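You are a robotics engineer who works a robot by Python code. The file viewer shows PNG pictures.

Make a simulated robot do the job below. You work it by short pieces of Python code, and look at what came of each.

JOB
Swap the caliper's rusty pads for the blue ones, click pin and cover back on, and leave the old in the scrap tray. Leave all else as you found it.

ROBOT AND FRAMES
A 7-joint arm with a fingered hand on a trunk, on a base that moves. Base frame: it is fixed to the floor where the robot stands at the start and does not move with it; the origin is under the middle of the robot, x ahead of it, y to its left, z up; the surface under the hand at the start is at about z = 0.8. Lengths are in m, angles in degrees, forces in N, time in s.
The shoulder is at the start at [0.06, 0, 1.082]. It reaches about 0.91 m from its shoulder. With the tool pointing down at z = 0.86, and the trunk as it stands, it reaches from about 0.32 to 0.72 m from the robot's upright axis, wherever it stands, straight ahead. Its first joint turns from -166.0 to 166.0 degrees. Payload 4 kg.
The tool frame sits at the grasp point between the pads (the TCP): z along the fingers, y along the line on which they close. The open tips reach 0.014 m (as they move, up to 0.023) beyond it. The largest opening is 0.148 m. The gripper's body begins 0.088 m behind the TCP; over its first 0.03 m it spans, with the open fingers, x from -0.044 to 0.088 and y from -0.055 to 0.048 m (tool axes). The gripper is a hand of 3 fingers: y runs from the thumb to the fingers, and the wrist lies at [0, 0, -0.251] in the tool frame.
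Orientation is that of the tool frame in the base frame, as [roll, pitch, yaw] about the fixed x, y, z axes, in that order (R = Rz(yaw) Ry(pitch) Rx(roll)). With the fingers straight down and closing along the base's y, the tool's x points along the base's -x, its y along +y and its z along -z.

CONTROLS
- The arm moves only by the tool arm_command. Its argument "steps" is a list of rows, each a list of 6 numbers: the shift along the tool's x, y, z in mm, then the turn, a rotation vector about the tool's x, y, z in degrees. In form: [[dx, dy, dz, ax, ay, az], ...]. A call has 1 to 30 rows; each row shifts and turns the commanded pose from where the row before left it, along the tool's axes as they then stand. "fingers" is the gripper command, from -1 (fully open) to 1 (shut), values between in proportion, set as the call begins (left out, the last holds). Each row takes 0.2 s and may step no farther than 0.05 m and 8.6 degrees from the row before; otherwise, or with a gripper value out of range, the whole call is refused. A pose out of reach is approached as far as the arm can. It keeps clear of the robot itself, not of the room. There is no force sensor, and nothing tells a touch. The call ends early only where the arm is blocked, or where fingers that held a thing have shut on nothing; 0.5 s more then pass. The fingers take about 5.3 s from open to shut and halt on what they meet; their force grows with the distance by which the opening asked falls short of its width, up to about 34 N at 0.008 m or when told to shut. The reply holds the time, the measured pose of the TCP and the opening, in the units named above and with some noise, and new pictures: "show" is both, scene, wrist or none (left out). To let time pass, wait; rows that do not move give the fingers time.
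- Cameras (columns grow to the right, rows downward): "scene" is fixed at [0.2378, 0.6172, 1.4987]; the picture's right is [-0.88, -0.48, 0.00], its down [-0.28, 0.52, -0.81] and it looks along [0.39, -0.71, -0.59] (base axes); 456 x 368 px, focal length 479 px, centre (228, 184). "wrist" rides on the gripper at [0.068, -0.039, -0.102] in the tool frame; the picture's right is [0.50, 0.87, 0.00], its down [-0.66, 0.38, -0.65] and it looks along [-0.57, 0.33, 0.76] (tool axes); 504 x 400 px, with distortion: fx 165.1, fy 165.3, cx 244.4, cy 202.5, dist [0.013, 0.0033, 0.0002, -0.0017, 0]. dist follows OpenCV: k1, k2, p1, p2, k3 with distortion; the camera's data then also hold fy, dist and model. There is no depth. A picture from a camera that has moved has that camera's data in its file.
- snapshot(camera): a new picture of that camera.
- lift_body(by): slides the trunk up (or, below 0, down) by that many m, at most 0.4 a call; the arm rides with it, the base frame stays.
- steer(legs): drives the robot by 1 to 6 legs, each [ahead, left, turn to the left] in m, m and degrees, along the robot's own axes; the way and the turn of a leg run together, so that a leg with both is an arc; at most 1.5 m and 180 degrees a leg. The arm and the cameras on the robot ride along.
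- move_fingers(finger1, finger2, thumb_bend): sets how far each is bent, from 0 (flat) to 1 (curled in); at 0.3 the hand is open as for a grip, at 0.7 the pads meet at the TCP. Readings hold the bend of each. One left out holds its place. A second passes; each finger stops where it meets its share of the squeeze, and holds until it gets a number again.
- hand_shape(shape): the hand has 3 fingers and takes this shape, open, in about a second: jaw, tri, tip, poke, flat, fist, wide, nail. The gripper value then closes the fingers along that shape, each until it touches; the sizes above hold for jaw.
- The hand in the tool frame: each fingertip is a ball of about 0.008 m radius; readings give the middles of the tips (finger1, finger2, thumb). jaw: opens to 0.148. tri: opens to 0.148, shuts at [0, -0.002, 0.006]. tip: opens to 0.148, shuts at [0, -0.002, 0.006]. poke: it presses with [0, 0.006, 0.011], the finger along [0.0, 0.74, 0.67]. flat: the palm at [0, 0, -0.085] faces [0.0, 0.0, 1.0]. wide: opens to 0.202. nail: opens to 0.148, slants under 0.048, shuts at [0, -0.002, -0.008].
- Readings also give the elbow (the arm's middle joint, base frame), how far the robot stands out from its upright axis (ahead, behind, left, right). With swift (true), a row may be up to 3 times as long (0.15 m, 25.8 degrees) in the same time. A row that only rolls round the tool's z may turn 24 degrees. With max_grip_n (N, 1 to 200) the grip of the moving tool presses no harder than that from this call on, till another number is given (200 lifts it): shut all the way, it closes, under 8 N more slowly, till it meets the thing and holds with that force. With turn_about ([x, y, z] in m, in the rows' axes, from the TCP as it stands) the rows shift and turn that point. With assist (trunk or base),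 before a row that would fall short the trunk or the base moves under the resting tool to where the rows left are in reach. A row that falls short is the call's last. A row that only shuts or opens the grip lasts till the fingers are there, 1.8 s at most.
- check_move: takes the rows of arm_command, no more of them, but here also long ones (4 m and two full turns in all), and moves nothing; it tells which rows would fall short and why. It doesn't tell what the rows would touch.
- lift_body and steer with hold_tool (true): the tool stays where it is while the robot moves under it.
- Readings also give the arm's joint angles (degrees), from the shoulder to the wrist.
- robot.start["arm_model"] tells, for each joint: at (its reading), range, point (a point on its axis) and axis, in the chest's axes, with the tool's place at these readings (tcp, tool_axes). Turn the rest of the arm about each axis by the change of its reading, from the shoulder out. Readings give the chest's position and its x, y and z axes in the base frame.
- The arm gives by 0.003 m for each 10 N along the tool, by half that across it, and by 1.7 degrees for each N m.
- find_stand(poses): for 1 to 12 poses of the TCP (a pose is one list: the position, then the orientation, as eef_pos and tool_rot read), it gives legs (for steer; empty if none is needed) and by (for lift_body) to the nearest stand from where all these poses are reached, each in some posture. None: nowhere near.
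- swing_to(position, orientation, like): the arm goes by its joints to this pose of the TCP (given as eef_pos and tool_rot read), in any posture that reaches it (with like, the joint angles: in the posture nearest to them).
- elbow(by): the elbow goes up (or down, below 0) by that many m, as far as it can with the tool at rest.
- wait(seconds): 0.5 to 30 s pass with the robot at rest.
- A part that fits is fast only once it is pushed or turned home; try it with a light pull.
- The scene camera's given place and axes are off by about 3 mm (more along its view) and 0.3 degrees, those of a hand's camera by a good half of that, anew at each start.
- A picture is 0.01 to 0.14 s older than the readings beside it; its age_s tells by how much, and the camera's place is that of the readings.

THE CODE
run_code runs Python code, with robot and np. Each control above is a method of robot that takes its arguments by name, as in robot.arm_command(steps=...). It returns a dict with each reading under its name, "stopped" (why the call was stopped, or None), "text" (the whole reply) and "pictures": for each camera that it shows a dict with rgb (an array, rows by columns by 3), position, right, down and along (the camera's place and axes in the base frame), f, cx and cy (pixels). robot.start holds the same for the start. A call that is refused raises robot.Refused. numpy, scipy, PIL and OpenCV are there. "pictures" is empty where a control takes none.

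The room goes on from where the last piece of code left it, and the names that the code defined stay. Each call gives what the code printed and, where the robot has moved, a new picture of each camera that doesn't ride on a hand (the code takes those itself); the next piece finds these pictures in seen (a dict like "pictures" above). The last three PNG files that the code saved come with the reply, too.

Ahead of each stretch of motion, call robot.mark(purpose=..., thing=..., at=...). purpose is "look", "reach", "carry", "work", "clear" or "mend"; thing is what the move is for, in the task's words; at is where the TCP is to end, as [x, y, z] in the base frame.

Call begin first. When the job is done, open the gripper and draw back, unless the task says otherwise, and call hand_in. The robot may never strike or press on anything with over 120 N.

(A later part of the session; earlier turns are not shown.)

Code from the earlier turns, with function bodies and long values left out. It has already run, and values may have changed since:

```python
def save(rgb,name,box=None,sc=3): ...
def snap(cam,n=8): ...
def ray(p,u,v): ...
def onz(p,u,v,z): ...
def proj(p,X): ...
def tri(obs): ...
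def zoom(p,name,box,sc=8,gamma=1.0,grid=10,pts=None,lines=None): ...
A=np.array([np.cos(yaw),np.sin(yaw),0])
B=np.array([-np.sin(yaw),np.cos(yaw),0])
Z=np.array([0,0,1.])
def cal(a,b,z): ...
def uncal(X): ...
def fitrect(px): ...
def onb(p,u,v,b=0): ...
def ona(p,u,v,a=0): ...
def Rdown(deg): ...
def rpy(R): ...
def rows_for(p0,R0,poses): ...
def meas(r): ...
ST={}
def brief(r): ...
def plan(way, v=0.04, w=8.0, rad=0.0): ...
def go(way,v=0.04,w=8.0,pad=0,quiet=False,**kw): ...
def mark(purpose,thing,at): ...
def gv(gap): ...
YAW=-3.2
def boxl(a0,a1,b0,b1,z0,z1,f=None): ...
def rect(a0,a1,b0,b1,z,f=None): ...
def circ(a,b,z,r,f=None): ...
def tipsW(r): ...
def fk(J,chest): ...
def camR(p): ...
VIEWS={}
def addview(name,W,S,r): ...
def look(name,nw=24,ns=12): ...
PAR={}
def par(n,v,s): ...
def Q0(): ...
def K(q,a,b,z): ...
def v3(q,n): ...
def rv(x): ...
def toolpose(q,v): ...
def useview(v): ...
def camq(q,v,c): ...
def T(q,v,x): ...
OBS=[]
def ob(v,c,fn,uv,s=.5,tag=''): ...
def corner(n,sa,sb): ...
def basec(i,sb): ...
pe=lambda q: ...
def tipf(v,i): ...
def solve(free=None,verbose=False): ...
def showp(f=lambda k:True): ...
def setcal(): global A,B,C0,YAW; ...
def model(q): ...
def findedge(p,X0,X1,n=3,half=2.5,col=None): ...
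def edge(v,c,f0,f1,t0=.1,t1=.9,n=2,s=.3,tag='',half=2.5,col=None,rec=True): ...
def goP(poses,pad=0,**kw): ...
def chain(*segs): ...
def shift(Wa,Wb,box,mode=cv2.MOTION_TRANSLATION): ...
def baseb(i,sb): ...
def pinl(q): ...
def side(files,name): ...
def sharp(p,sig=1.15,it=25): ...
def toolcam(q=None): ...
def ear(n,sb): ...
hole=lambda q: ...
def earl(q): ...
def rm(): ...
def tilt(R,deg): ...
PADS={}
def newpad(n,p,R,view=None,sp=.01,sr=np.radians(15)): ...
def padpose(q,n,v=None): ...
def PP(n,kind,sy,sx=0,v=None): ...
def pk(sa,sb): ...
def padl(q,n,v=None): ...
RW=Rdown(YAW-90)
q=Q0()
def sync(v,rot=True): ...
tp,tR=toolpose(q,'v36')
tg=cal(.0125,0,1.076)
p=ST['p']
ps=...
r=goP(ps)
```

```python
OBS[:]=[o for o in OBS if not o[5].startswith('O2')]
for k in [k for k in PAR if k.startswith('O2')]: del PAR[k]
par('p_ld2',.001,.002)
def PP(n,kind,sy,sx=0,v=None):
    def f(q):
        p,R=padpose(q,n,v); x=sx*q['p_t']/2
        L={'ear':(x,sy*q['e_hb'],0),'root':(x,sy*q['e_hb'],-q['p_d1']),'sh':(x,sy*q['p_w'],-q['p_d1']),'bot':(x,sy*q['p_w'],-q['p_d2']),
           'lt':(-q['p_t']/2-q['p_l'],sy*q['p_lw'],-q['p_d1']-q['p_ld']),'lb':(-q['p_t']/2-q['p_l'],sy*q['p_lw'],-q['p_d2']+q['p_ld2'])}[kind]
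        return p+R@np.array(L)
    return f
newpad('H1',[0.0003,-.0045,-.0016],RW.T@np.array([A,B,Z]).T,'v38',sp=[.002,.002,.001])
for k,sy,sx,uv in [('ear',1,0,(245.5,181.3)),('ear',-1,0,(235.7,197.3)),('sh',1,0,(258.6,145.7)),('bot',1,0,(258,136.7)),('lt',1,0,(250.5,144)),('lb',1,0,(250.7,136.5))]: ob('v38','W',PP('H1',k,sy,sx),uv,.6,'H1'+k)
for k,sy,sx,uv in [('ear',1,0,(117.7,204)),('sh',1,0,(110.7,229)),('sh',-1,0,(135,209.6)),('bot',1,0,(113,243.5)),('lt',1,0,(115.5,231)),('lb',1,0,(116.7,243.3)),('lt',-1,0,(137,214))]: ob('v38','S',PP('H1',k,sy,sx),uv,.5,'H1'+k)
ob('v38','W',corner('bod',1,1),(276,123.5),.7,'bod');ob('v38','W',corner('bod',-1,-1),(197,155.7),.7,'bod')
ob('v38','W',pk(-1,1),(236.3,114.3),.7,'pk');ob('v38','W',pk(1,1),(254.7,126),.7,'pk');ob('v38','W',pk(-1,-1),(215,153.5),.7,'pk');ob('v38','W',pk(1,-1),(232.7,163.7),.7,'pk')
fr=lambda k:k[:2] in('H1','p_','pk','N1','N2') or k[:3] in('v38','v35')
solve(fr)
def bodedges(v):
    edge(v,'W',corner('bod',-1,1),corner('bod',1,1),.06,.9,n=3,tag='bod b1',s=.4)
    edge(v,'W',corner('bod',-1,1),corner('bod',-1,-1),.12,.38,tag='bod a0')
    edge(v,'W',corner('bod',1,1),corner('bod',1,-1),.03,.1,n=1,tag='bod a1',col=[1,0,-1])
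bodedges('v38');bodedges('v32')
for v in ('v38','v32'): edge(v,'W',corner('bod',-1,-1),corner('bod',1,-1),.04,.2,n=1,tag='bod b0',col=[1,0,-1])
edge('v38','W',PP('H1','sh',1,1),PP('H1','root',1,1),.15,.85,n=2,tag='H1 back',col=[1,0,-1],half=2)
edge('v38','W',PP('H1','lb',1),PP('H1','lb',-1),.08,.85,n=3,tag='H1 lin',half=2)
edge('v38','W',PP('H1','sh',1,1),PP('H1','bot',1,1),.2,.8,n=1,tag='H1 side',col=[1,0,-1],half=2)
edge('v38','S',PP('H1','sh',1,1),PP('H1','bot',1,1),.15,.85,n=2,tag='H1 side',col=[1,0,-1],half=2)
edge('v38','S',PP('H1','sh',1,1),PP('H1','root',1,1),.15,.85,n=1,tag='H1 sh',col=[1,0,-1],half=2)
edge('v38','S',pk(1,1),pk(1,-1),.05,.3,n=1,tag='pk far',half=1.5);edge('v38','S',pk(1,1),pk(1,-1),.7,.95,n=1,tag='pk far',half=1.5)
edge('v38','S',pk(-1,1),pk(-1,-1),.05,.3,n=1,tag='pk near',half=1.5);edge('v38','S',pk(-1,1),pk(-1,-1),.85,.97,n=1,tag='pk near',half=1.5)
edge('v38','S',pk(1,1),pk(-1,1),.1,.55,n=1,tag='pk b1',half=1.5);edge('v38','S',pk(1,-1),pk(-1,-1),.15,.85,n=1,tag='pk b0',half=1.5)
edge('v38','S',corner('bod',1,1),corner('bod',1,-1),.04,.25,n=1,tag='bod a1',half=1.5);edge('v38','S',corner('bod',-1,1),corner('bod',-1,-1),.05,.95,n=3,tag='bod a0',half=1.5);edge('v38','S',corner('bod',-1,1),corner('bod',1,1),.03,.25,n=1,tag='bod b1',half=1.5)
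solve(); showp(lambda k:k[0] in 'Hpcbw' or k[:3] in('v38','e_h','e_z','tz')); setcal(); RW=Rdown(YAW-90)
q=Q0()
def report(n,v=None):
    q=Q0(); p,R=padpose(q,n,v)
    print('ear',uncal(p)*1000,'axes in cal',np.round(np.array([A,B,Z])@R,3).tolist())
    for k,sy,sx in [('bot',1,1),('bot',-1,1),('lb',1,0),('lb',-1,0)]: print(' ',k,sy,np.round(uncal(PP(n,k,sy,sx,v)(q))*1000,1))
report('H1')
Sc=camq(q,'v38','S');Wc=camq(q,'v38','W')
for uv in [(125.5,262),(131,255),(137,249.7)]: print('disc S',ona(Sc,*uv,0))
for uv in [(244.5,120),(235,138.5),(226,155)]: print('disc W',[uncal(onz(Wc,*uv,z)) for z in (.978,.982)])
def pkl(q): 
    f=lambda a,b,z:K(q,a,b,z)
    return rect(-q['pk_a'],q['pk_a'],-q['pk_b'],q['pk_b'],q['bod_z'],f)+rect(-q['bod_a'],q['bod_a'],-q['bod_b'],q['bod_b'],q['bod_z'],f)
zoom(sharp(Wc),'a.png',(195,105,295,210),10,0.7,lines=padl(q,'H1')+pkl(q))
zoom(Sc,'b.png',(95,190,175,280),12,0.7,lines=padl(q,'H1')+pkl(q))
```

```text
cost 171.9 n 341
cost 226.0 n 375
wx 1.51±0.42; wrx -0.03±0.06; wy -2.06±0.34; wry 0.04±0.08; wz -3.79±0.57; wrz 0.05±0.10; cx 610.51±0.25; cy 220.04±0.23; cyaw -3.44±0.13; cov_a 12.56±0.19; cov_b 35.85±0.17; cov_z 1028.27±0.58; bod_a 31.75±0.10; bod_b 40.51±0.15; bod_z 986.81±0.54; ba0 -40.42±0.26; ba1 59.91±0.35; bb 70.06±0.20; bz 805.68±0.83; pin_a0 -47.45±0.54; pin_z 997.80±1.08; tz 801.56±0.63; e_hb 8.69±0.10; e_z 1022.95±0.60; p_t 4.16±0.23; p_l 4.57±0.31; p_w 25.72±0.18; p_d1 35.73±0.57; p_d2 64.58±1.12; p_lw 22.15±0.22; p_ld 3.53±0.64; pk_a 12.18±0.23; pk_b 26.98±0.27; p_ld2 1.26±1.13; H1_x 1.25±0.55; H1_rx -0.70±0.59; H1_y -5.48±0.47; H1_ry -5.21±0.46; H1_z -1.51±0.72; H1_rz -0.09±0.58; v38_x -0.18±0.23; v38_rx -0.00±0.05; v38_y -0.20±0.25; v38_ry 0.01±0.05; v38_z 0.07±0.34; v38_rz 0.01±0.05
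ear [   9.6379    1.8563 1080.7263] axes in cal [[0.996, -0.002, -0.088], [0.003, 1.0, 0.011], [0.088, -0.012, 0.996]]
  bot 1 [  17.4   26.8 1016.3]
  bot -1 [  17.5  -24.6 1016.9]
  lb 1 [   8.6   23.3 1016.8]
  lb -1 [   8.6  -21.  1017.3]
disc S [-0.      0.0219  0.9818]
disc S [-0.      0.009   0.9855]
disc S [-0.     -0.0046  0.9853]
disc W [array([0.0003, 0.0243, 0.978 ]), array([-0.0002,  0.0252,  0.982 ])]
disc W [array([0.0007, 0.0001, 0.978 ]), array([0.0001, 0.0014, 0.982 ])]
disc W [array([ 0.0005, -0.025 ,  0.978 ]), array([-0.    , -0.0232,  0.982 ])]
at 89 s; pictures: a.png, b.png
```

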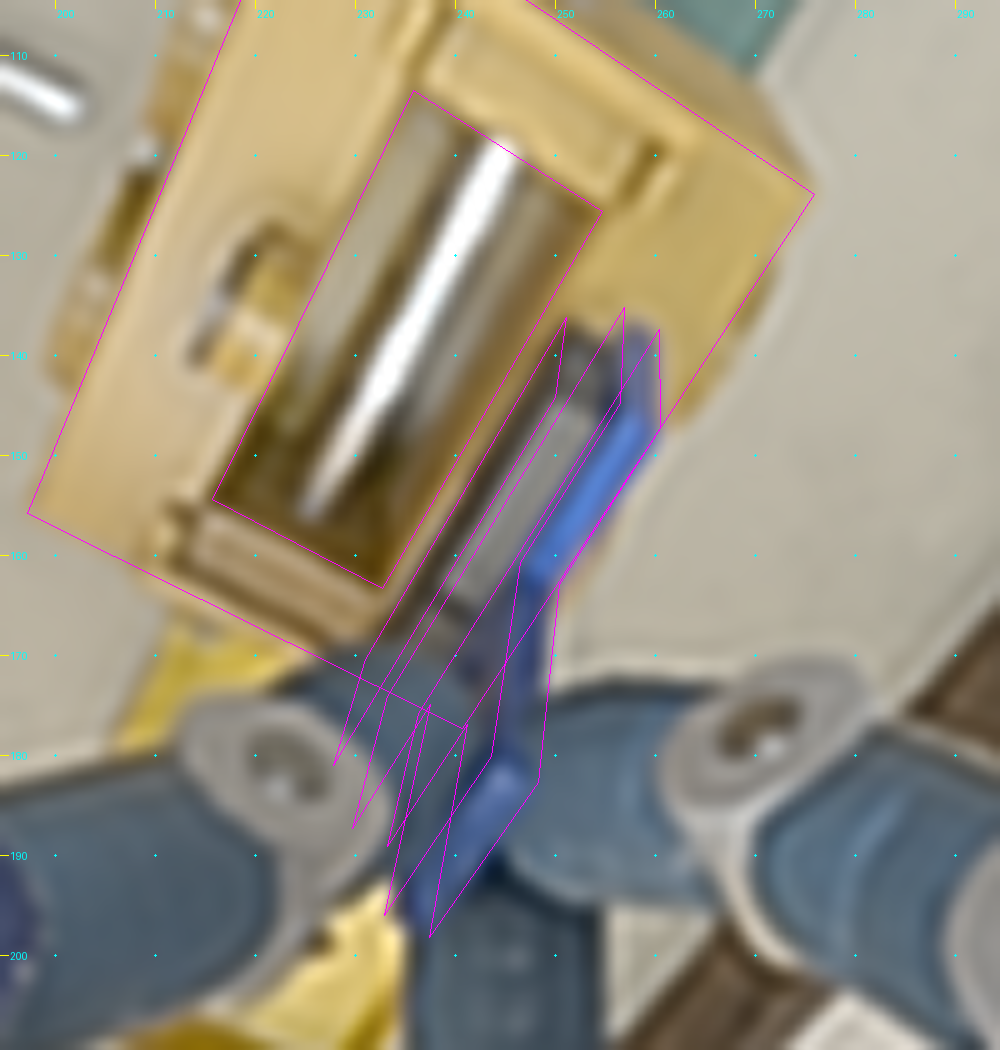

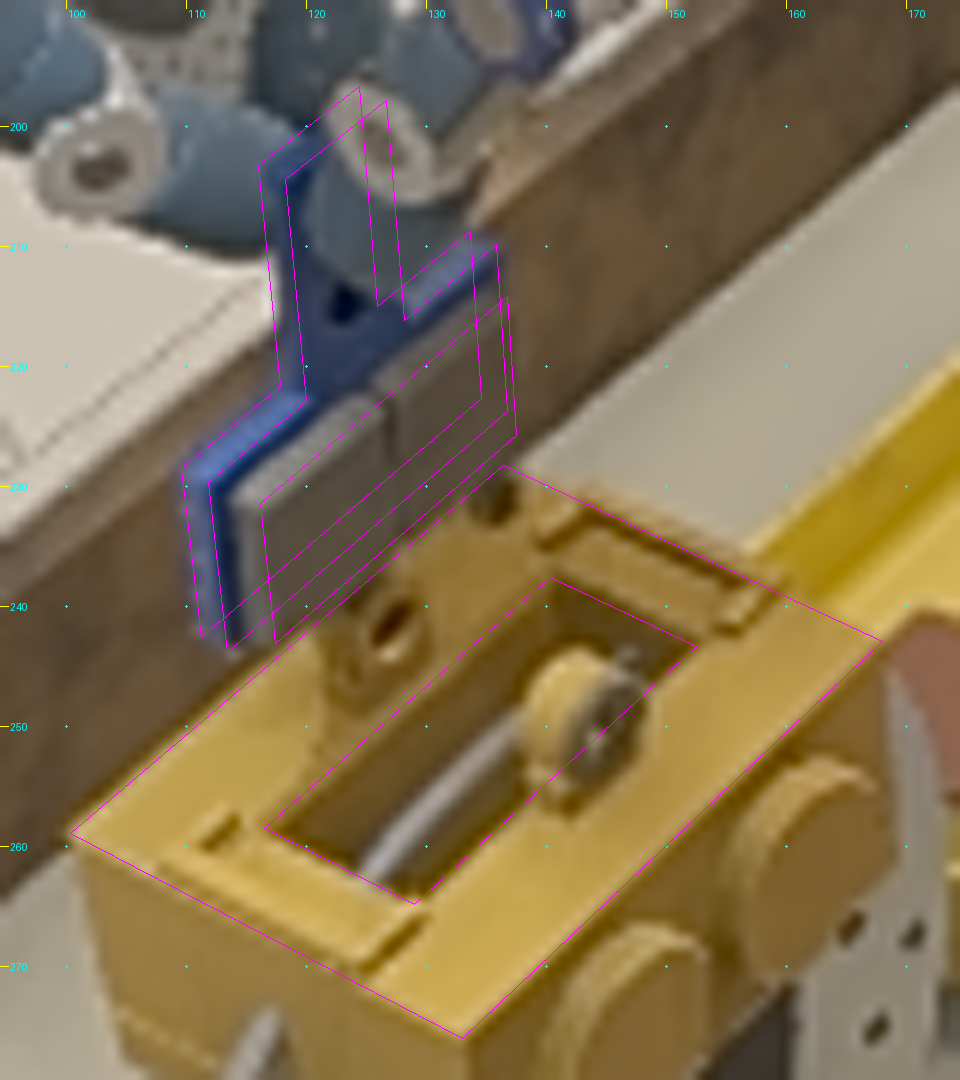

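```python
def tcp_for(n,pw,Rw):
    q=Q0(); p=v3(q,n+'_'); R=PADS[n]['R']@rv(v3(q,n+'_r')); tR=Rw@R.T; return pw-tR@p,tR
RC=np.array([A,B,Z]).T
sync('v38')
ps=chain(([tcp_for('H1',cal(.0088,0,1.073),RC)],.005,2.5),([tcp_for('H1',cal(.0094,0,1.0545),RC)],.007))
r=goP(ps,pad=1)
look('v39')
q=Q0()
zoom(sharp(camq(q,'v39','W')),'a.png',(205,105,305,210),10,0.7,lines=padl(q,'H1','v39')+pkl(q))
zoom(camq(q,'v39','S'),'b.png',(95,200,175,290),12,0.7,lines=padl(q,'H1','v39')+pkl(q))
report('H1','v39')
```

```text
t 91.1 stop None p [0.6241 0.2178 1.0522] cal [ 0.0137 -0.0014  1.0522] rot [-174.9, -0.9, 86.2] gap 0.0015 bend [0.71, 0.71, 0.7]
  tips [[0.0061, 0.0032, 0.0053], [-0.0061, 0.004, 0.0056], [-0.0001, -0.0117, 0.0062]] J [-2.1, 39.8, 37.4, 66.8, -19.3, 83.9, 39.8] chest [0.0786, 0.0002, 1.0823]
  err mm [-1.  -0.1 -0.3] deg [ 0.19 -0.13 -0.42]
v39 eef [ 0.0137 -0.0014  1.0522] cam [ 0.0132 -0.0019  1.0511] fk [ 0.0135 -0.0017  1.0515] cmd [ 0.0147 -0.0012  1.0525] rot [-174.89   -0.91   86.16]
ear [   8.1431   -0.4234 1053.6835] axes in cal [[1.0, 0.008, -0.002], [-0.008, 1.0, -0.004], [0.002, 0.004, 1.0]]
  bot 1 [ 10.5  25.5 989.2]
  bot -1 [ 10.1 -25.9 989. ]
  lb 1 [  1.8  22.  990.4]
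  lb -1 [  1.4 -22.3 990.3]
at 91 s; pictures: scene, a.png, b.png
```

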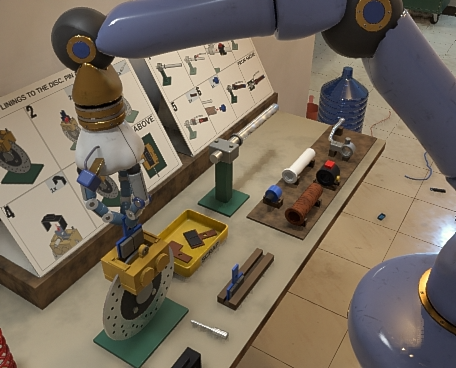

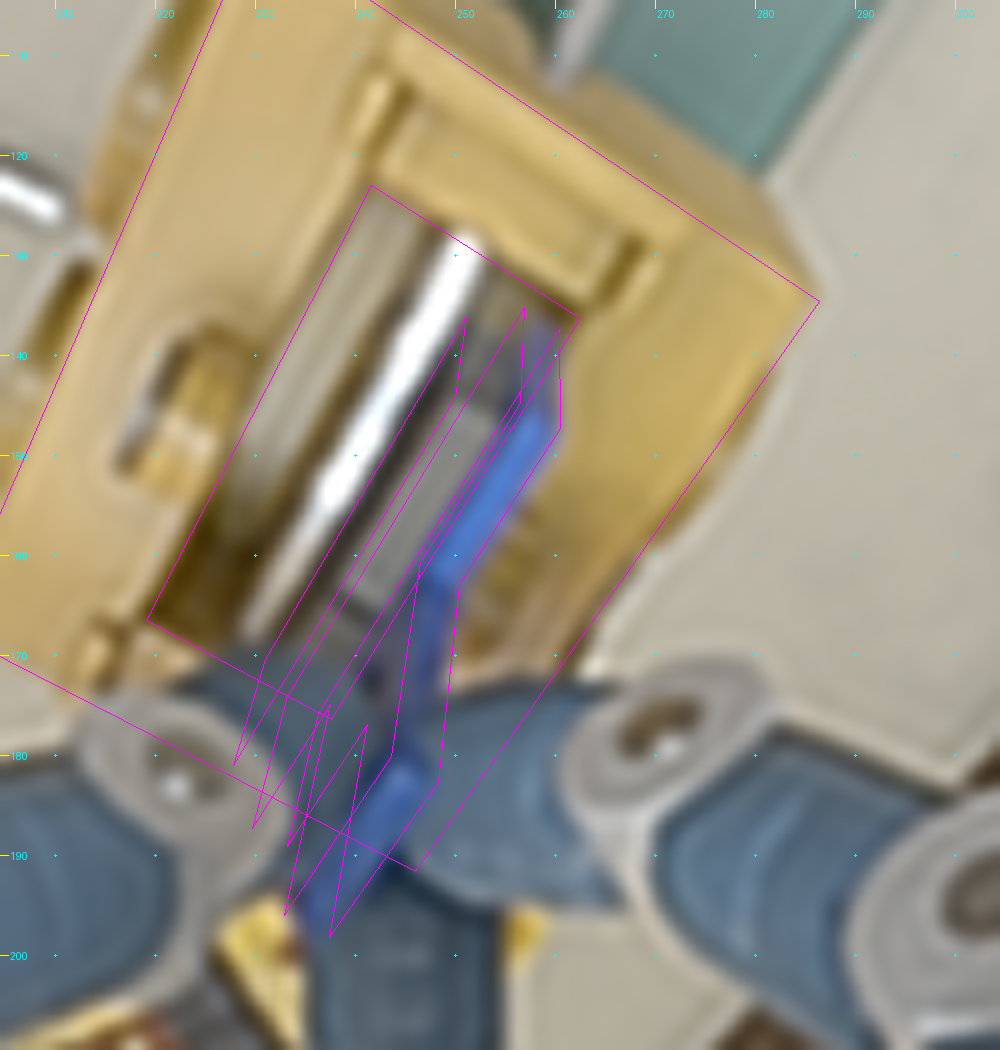

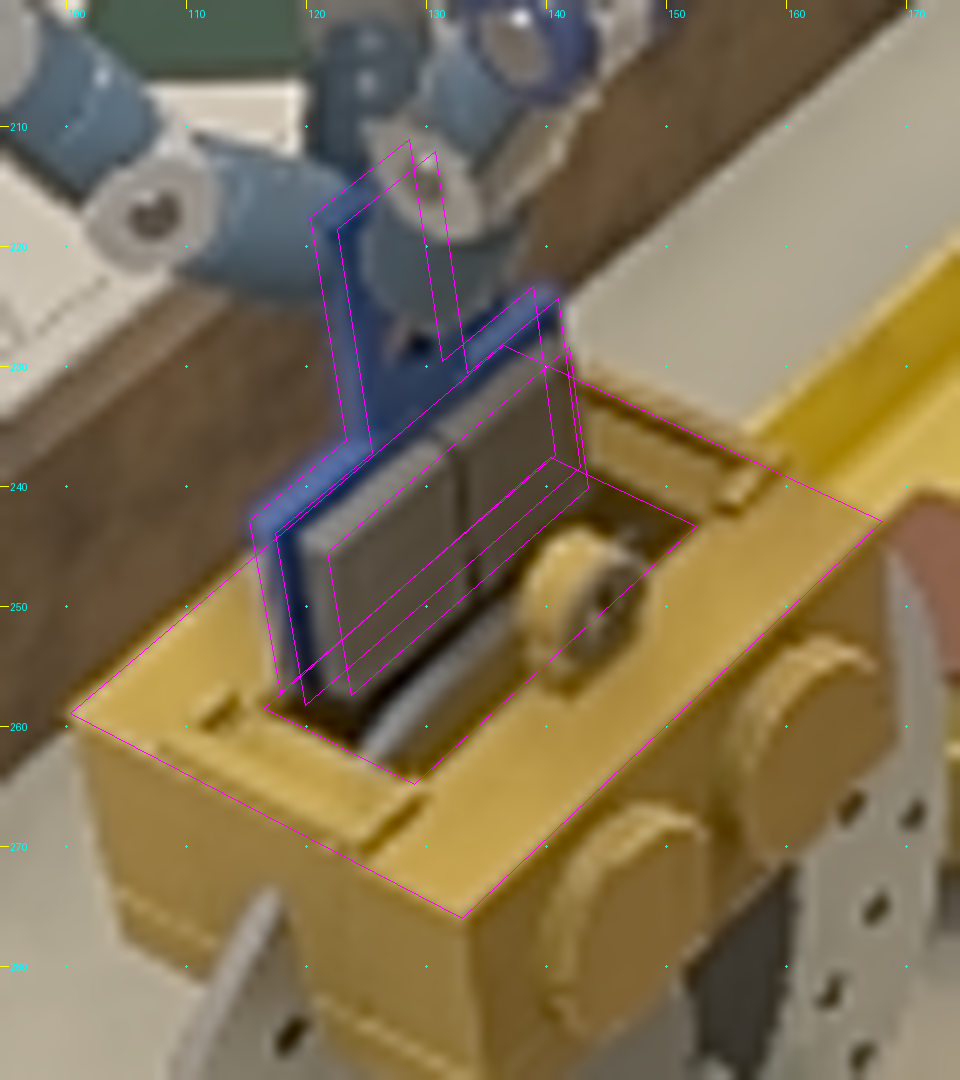

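```python
bodedges('v39'); solve(lambda k:k[:3]=='v39'); report('H1','v39')
q=Q0()
bc=uncal(PP('H1','bot',0,0,'v39')(q)); d=(.0094-bc[0])*A+(0-bc[1])*B; print(bc,d)
p=ST['p']; R=rv([0,0,np.radians(.35)])@ST['R']
r=goP([(p+d,R),(p+d-.001*Z,R),(p+d-.003*Z,R),(p+d-.005*Z,R),(p+d-.007*Z,R),(p+d-.009*Z,R)])
look('v40')
bodedges('v40'); solve(lambda k:k[:3]=='v40'); report('H1','v40'); q=Q0()
zoom(sharp(camq(q,'v40','W')),'a.png',(205,105,305,210),10,0.7,lines=padl(q,'H1','v40')+pkl(q))
zoom(camq(q,'v40','S'),'b.png',(95,200,175,290),12,0.7,lines=padl(q,'H1','v40')[:1])
```

```text
cost 199.3 n 381
ear [   8.3037   -0.6705 1053.7258] axes in cal [[1.0, 0.008, -0.002], [-0.008, 1.0, -0.003], [0.002, 0.003, 1.0]]
  bot 1 [ 10.7  25.3 989.2]
  bot -1 [ 10.3 -26.2 989.1]
  lb 1 [  1.9  21.8 990.5]
  lb -1 [  1.6 -22.6 990.3]
[ 0.0084 -0.0004  0.9891] [0.001  0.0004 0.    ]
t 92.6 stop None p [0.6255 0.2183 1.0416] cal [ 0.0151 -0.0008  1.0416] rot [-174.8, -0.8, 86.7] gap 0.0011 bend [0.71, 0.71, 0.7]
  tips [[0.0061, 0.0032, 0.0053], [-0.0061, 0.004, 0.0056], [-0.0001, -0.0117, 0.0062]] J [-1.0, 41.1, 39.5, 67.3, -21.1, 83.2, 40.3] chest [0.0786, -0.0001, 1.0823]
  err mm [-0.6 -0.  -1.9] deg [ 0.1  -0.02 -0.27]
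v40 eef [ 0.0151 -0.0008  1.0416] cam [ 0.0154 -0.0022  1.0421] fk [ 0.0154 -0.0014  1.042 ] cmd [ 0.0157 -0.0008  1.0435] rot [-174.8    -0.79   86.72]
cost 199.9 n 387
ear [   9.9183   -0.3232 1043.9892] axes in cal [[1.0, -0.002, -0.0], [0.002, 1.0, -0.002], [0.0, 0.002, 1.0]]
  bot 1 [ 12.   25.5 979.4]
  bot -1 [ 12.1 -25.9 979.4]
  lb 1 [  3.2  21.9 980.7]
  lb -1 [  3.3 -22.4 980.6]
at 93 s; pictures: scene, a.png, b.png
```

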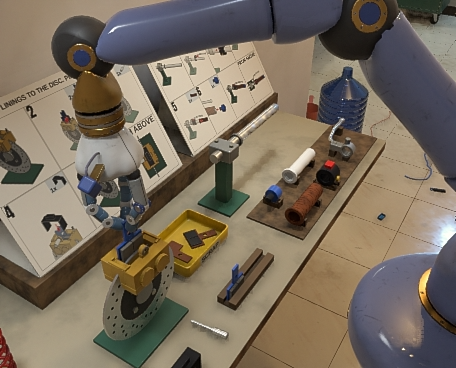

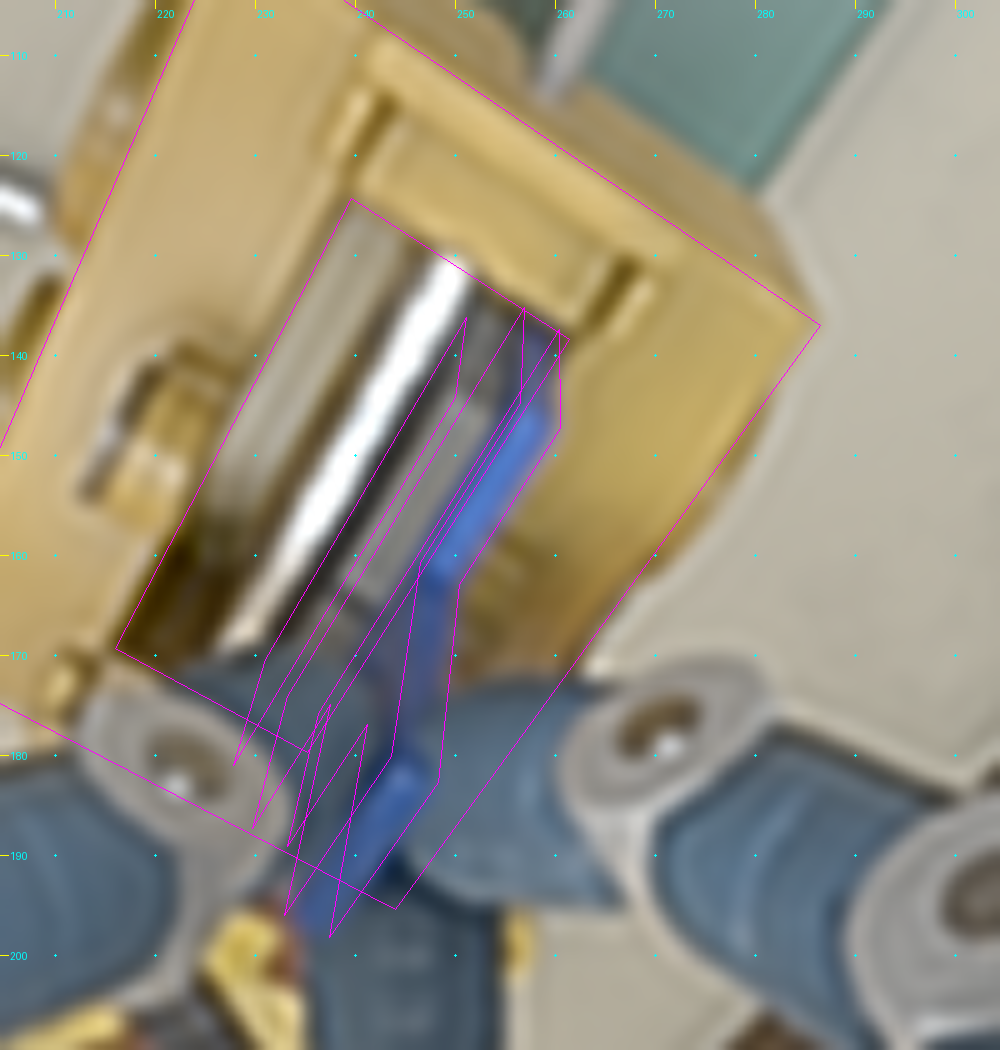

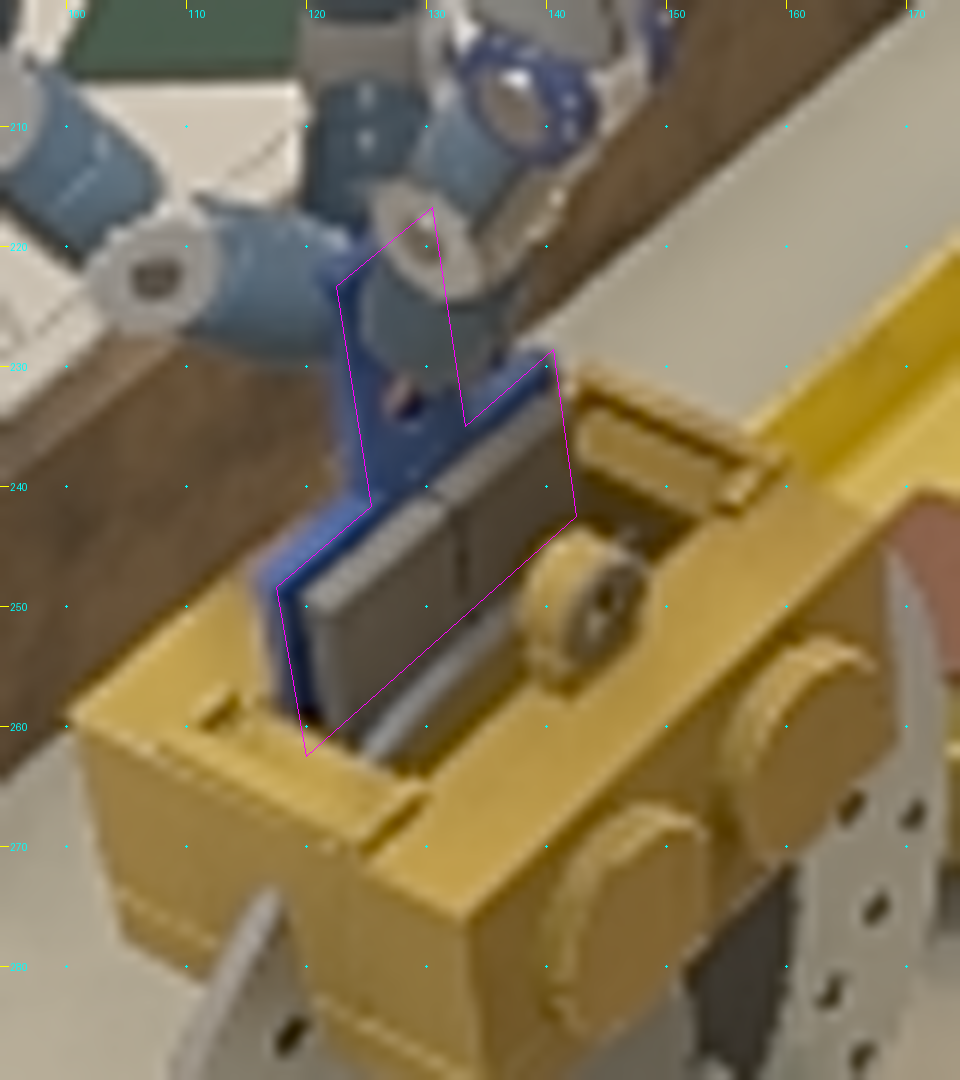

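```python
r=goP(chain(([(ST['p']-.0005*A+.0002*B-.0213*Z,None)],.0045)))
look('v41')
bodedges('v41'); solve(lambda k:k[:3]=='v41'); report('H1','v41'); q=Q0()
zoom(sharp(camq(q,'v41','W')),'a.png',(205,105,305,210),10,0.7,lines=padl(q,'H1','v41')+pkl(q))
zoom(camq(q,'v41','S'),'b.png',(95,200,175,290),12,0.7,lines=padl(q,'H1','v41')[:1])
```

```text
t 94.2 stop None p [0.6239 0.2196 1.0217] cal [0.0134 0.0004 1.0217] rot [-174.8, -0.9, 86.7] gap 0.0011 bend [0.71, 0.71, 0.7]
  tips [[0.0061, 0.0032, 0.0053], [-0.0061, 0.004, 0.0056], [-0.0001, -0.0117, 0.0062]] J [-0.8, 41.5, 38.9, 70.3, -21.3, 79.8, 40.7] chest [0.0783, 0.0002, 1.0824]
  err mm [-1.7  1.  -0.5] deg [ 0.2  -0.02 -0.27]
v41 eef [0.0134 0.0004 1.0217] cam [ 0.0138 -0.0011  1.0214] fk [ 0.0142 -0.0009  1.0216] cmd [ 0.0152 -0.0006  1.0222] rot [-174.83   -0.92   86.66]
cost 205.9 n 393
ear [   8.9672    0.366  1023.7868] axes in cal [[1.0, -0.001, -0.001], [0.001, 1.0, -0.004], [0.001, 0.004, 1.0]]
  bot 1 [ 11.1  26.3 959.3]
  bot -1 [ 11.1 -25.1 959.1]
  lb 1 [  2.4  22.8 960.5]
  lb -1 [  2.4 -21.6 960.4]
at 94 s; pictures: scene, a.png, b.png
```

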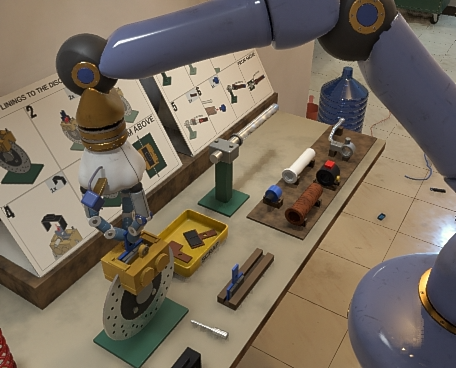

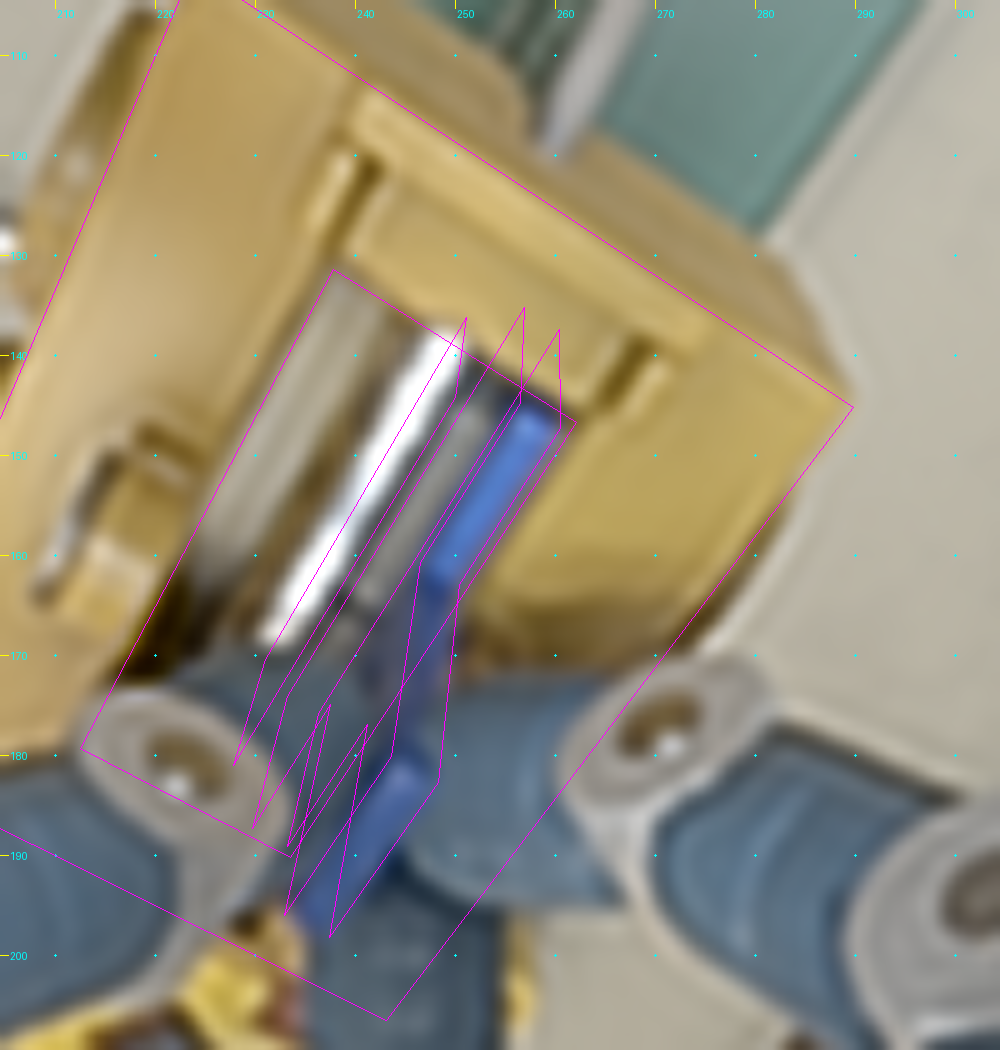

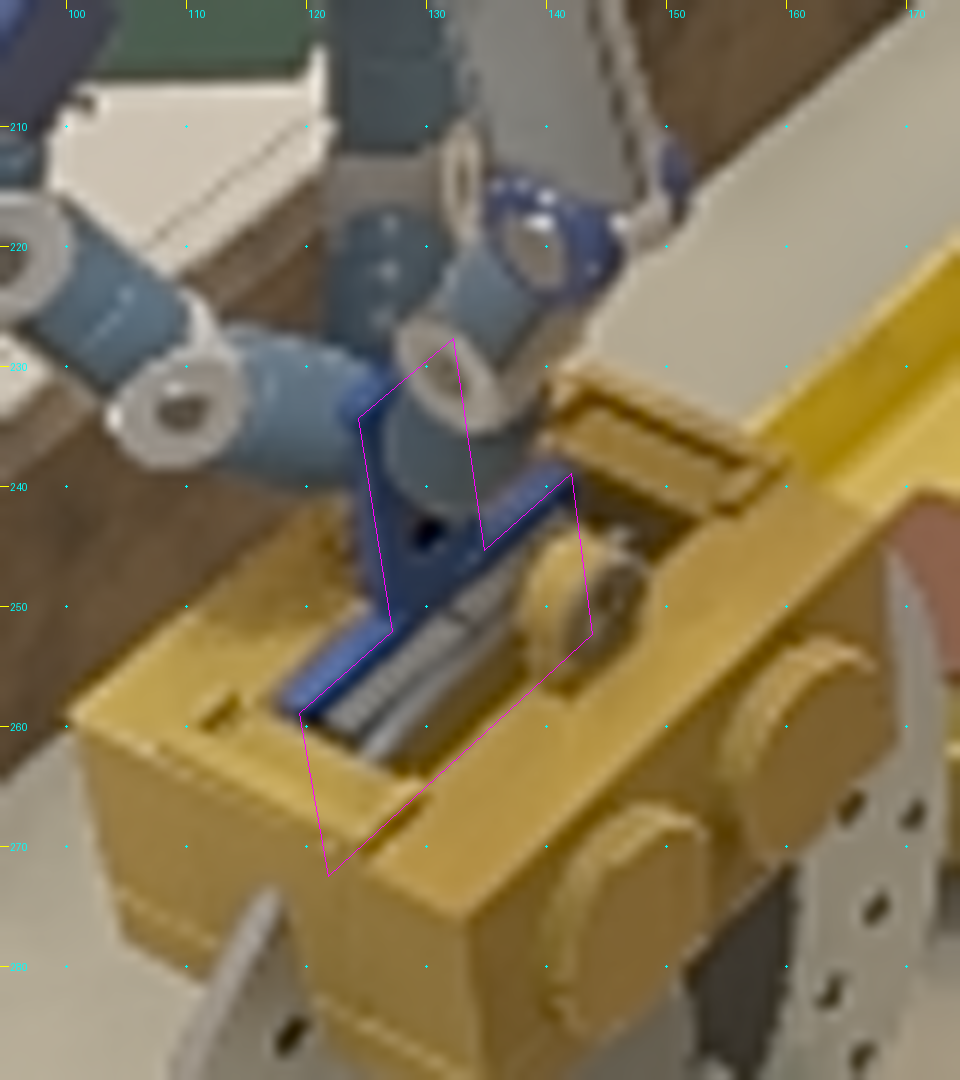

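```python
r=goP([(ST['p']+.0004*A-.0003*B-.0016*Z,ST['R'])])
look('v42',16,8)
print(shift(VIEWS['v41']['S'],VIEWS['v42']['S'],(100,190,150,225)),shift(VIEWS['v41']['W'],VIEWS['v42']['W'],(236,178,252,200)))
mark('clear','first blue pad',ST['p']+[0,0,.04])
r=robot.move_fingers(finger1=.635,finger2=.635,thumb_bend=.64); brief(r)
look('v43')
zoom(sharp(camq(q,'v43','W')),'a.png',(205,105,305,210),10,0.7,lines=earl(q))
zoom(camq(q,'v43','S'),'b.png',(95,200,175,290),12,0.7,lines=earl(q))
```

```text
t 94.5 stop None p [0.6243 0.2195 1.0214] cal [0.0138 0.0003 1.0214] rot [-174.8, -1.0, 86.7] gap 0.0011 bend [0.71, 0.71, 0.69]
  tips [[0.0075, 0.0032, 0.0053], [-0.006, 0.003, 0.004], [-0.0001, -0.0117, 0.0062]] J [-0.8, 41.6, 38.9, 70.2, -21.3, 79.8, 40.7] chest [0.0782, 0.0002, 1.0824]
  err mm [-1.7  1.3  0.8] deg [ 0.3  -0.03 -0.27]
v42 eef [0.0138 0.0003 1.0214] cam [ 0.0142 -0.0012  1.0211] fk [ 0.0147 -0.0008  1.0213] cmd [ 0.0156 -0.0009  1.0206] rot [-174.83   -0.98   86.66]
(array([0.04, 0.04]), 0.994) (array([ 0.02, -0.06]), 0.999)
t 95.7 stop None p [0.6248 0.2175 1.0185] cal [ 0.0144 -0.0017  1.0185] rot [-174.8, -0.9, 86.7] gap 0.0194 bend [0.63, 0.63, 0.64]
  tips [[0.0174, 0.01, 0.0049], [-0.018, 0.0094, 0.0053], [0.0004, -0.0191, 0.0059]] J [-0.6, 41.5, 38.9, 70.7, -21.3, 79.4, 40.6] chest [0.0785, 0.0001, 1.0823]
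  err mm [-1.2 -0.7 -2.1] deg [ 0.2  -0.02 -0.27]
v43 eef [ 0.0144 -0.0017  1.0185] cam [ 0.0136 -0.0019  1.0197] fk [ 0.0143 -0.0018  1.0196] cmd [ 0.0156 -0.0009  1.0206] rot [-174.81   -0.93   86.71]
at 96 s; pictures: scene, a.png, b.png
```

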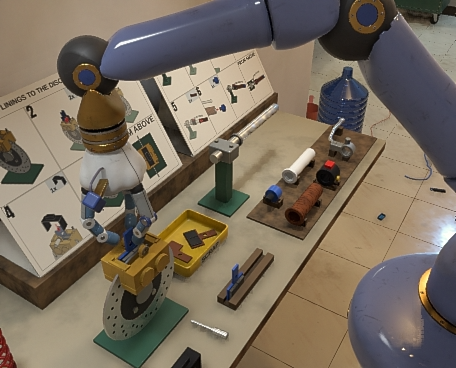

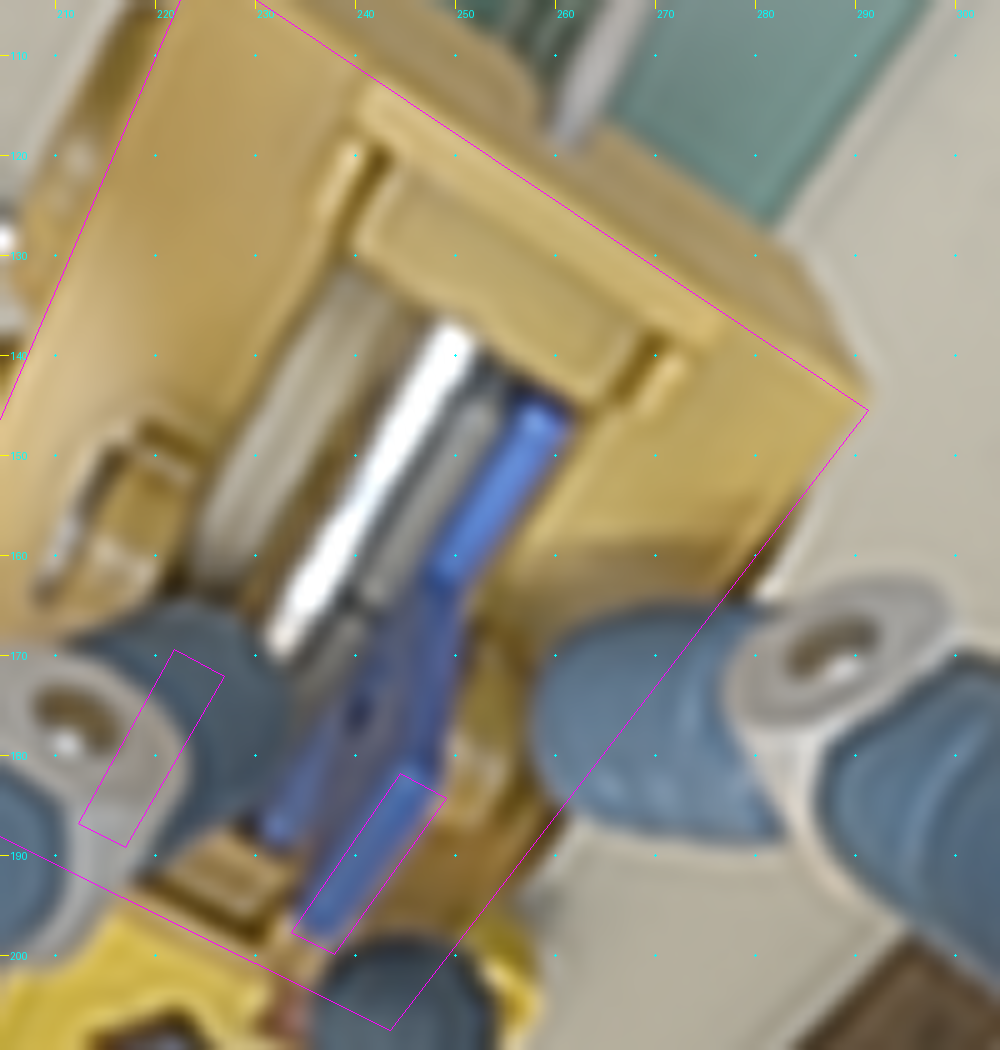

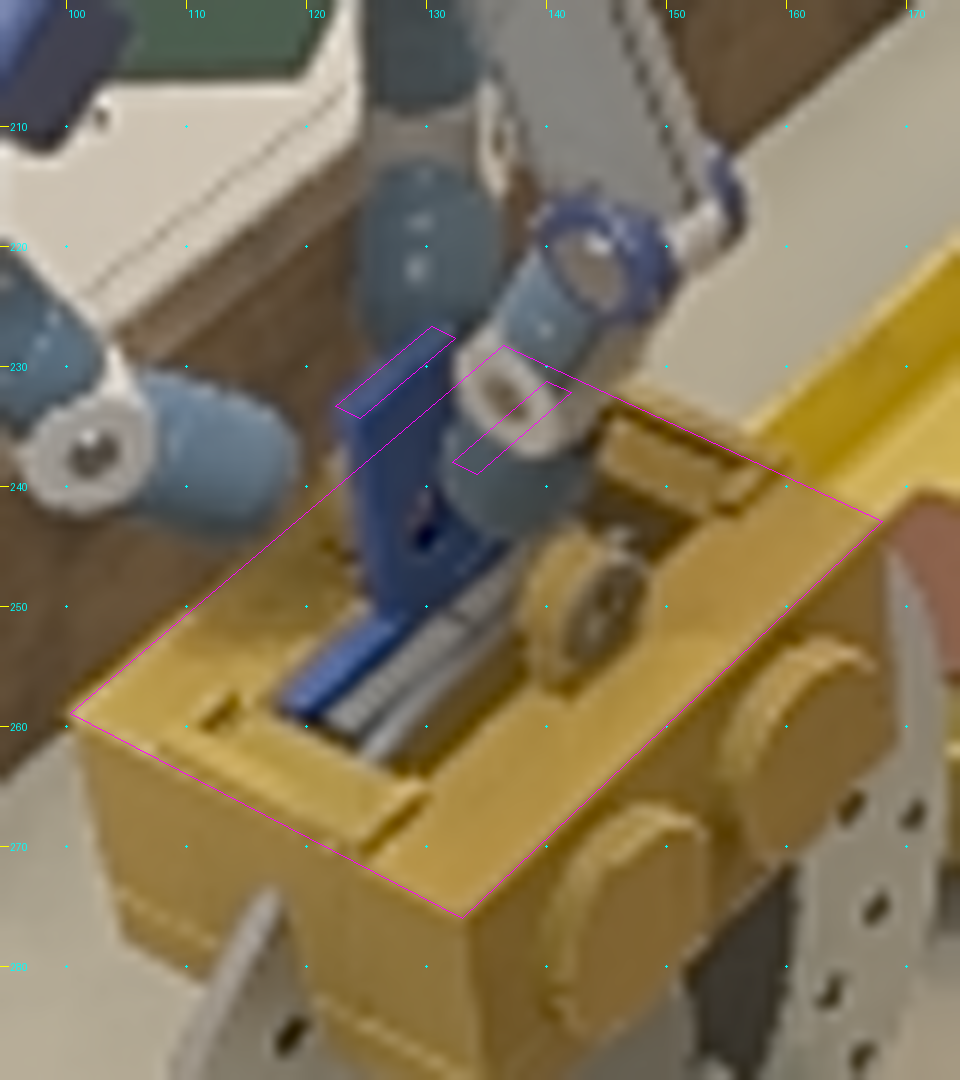

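```python
sync('v43',False)
RE=Rdown(YAW+90); q=Q0()
tg=v3(q,'N1_')-.0045*A+[0,0,-.0018]
mark('reach','second blue pad',tg)
p=ST['p']
ps=chain(([(p+[-.001,0,.024],None)],.013),([(cal(-.005,-.02,1.068),Rdown(YAW-78)),(np.array([.555,.135,1.055]),Rdown(YAW-25)),(np.array([.52,.09,.99]),Rdown(YAW+35)),(tg+[.002,.002,.055],Rdown(YAW+82)),(tg+[.0015,0,.027],RE)],.03,8.4))
print(len(ps),robot.check_move(steps=rows_for(ST['p'],ST['R'],ps))['text'])
r=goP(ps,fingers=gv(.028))
look('v44')
zoom(sharp(camq(q,'v44','W')),'a.png',(205,100,295,210),10,0.7,lines=padl(q,'N1'))
zoom(camq(q,'v44','S'),'b.png',(190,220,290,320),9,0.8,pts=tipsW(r))
```

```text
26 every row is in reach
fingertips at the last pose, as now bent (base frame): [[0.499, 0.059, 0.891], [0.501, 0.095, 0.892], [0.529, 0.075, 0.891]]
t 101.4 stop None p [0.5094 0.0761 0.8962] cal [-0.0923 -0.1497  0.8962] rot [179.9, 0.1, -93.8] gap 0.0278 bend [0.63, 0.62, 0.62]
  tips [[0.0174, 0.01, 0.0049], [-0.0193, 0.0107, 0.0064], [-0.0003, -0.0222, 0.006]] J [44.3, 44.4, 71.3, 122.1, -53.5, 55.1, -118.2] chest [0.0785, 0.0001, 1.0819]
  err mm [-1.6  0.4 -0.2] deg [ 0.11  0.09 -0.36]
v44 eef [-0.0923 -0.1497  0.8962] cam [-0.0926 -0.1506  0.895 ] fk [-0.0921 -0.1495  0.8964] cmd [-0.0907 -0.15    0.8964] rot [179.85   0.15 -93.77]
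at 101 s; pictures: scene, a.png, b.png
```

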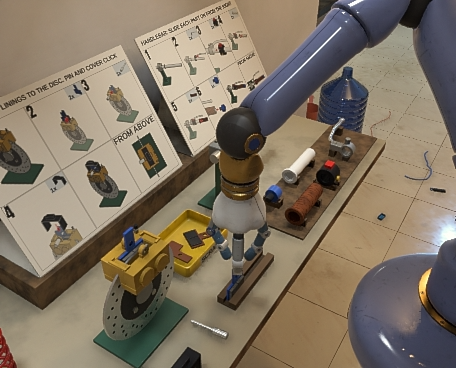

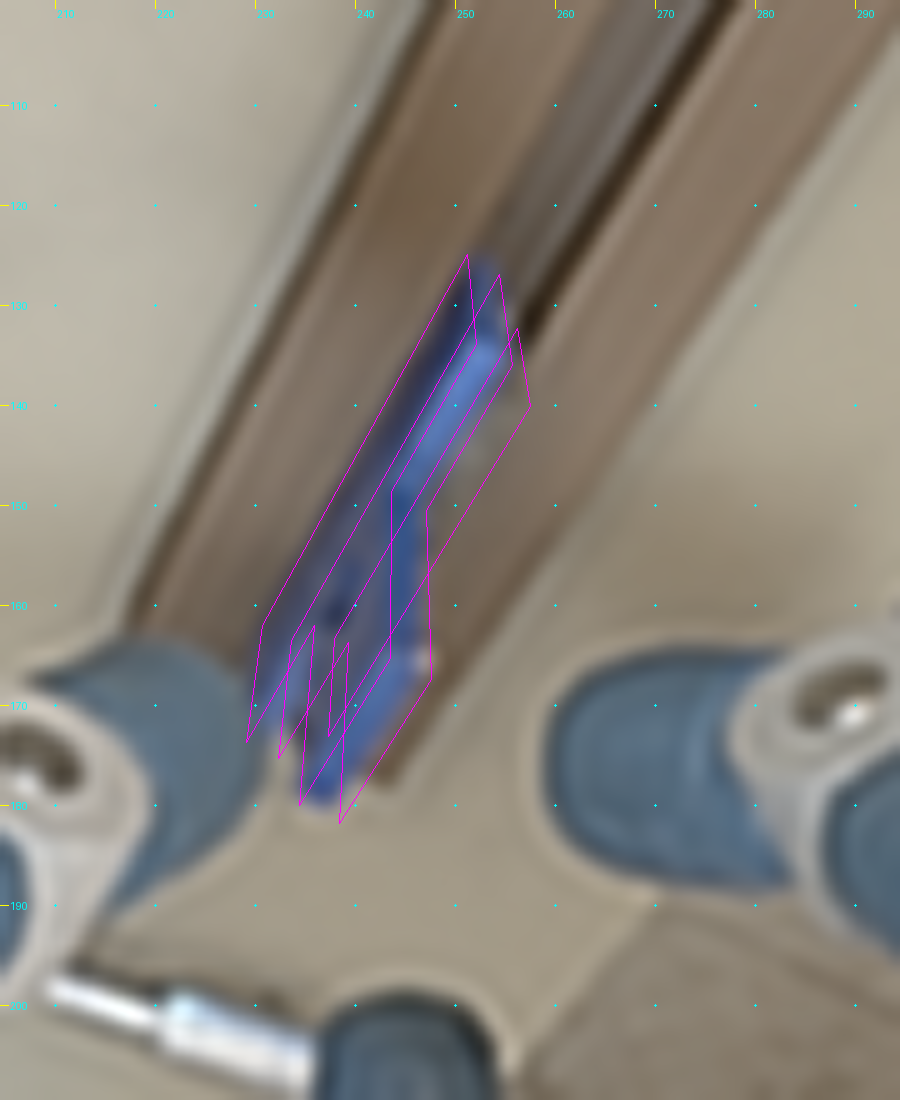

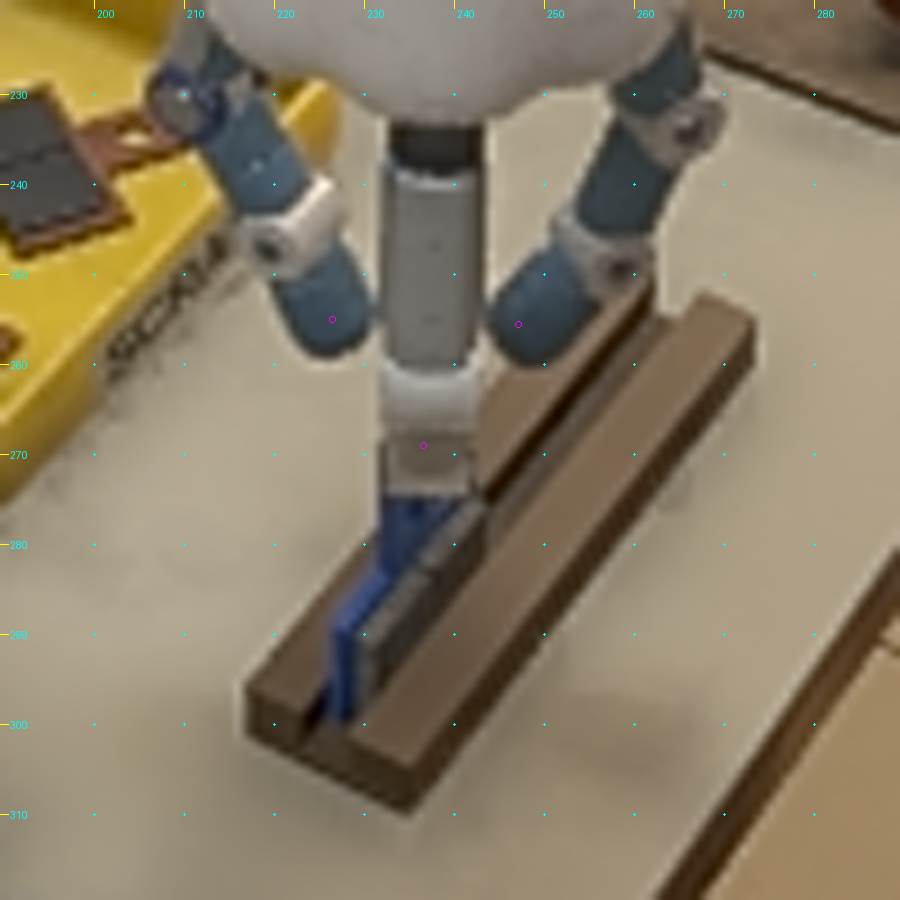

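```python
for k,sy,sx,uv in [('ear',-1,0,(245,164.7)),('ear',1,0,(236.3,180)),('sh',-1,0,(253.6,134)),('bot',-1,0,(252.3,125.5))]: ob('v44','W',PP('N1',k,sy,sx),uv,.6,'N1'+k)
ob('v44','S',tipf('v44',0),(248.5,255),.7,'tip');ob('v44','S',tipf('v44',2),(226,254.3),.7,'tip')
solve(); showp(lambda k:k[:2] in('N1','cx','cy','p_') or k[0]=='w' or k[:3]=='v44'); setcal(); q=Q0()
sync('v44')
tg=v3(q,'N1_')-.0045*A+[0,0,-.0011]
r=go([(tg,Rdown(YAW+90))],v=.007,fingers=gv(.026))
look('v45')
zoom(sharp(camq(q,'v45','W')),'a.png',(205,100,295,210),10,0.7,lines=padl(q,'N1'))
tp,tR=toolpose(q,'v45'); print(tR.T@(v3(q,'N1_')-tp))
```

```text
cost 240.7 n 405
wx 1.25±0.35; wrx -0.01±0.06; wy -1.84±0.30; wry 0.07±0.07; wz -3.57±0.53; wrz 0.06±0.09; cx 610.49±0.22; cy 220.11±0.20; cyaw -3.44±0.12; p_t 4.17±0.24; p_l 4.57±0.30; p_w 25.74±0.17; p_d1 35.69±0.51; p_d2 64.39±1.02; p_lw 22.18±0.22; p_ld 3.50±0.64; N1_x 514.33±0.32; N1_rx 0.22±0.28; N1_y 75.20±0.33; N1_ry 0.28±0.39; N1_z 870.40±0.68; N1_rz 0.18±0.41; p_ld2 1.20±1.11; v44_x -0.10±0.34; v44_rx -0.00±0.05; v44_y -0.02±0.35; v44_ry 0.00±0.05; v44_z 0.25±0.40; v44_rz -0.00±0.05
t 102.8 stop None p [0.5098 0.0757 0.8688] cal [-0.0919 -0.1502  0.8688] rot [-179.8, -0.2, -93.4] gap 0.026 bend [0.63, 0.63, 0.63]
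  tips [[0.0174, 0.01, 0.0049], [-0.0174, 0.0108, 0.0061], [0.0001, -0.0206, 0.006]] J [41.5, 47.2, 67.4, 122.7, -58.4, 53.0, -115.2] chest [0.0785, -0.0002, 1.0824]
  err mm [-0.   0.2 -0.5] deg [-0.21 -0.19  0.04]
v45 eef [-0.0919 -0.1502  0.8688] cam [-0.0915 -0.1507  0.8695] fk [-0.0909 -0.1502  0.8689] cmd [-0.0918 -0.1504  0.8693] rot [-179.86   -0.24  -93.39]
[-0.     -0.0044 -0.0012]
at 103 s; pictures: scene, a.png
```

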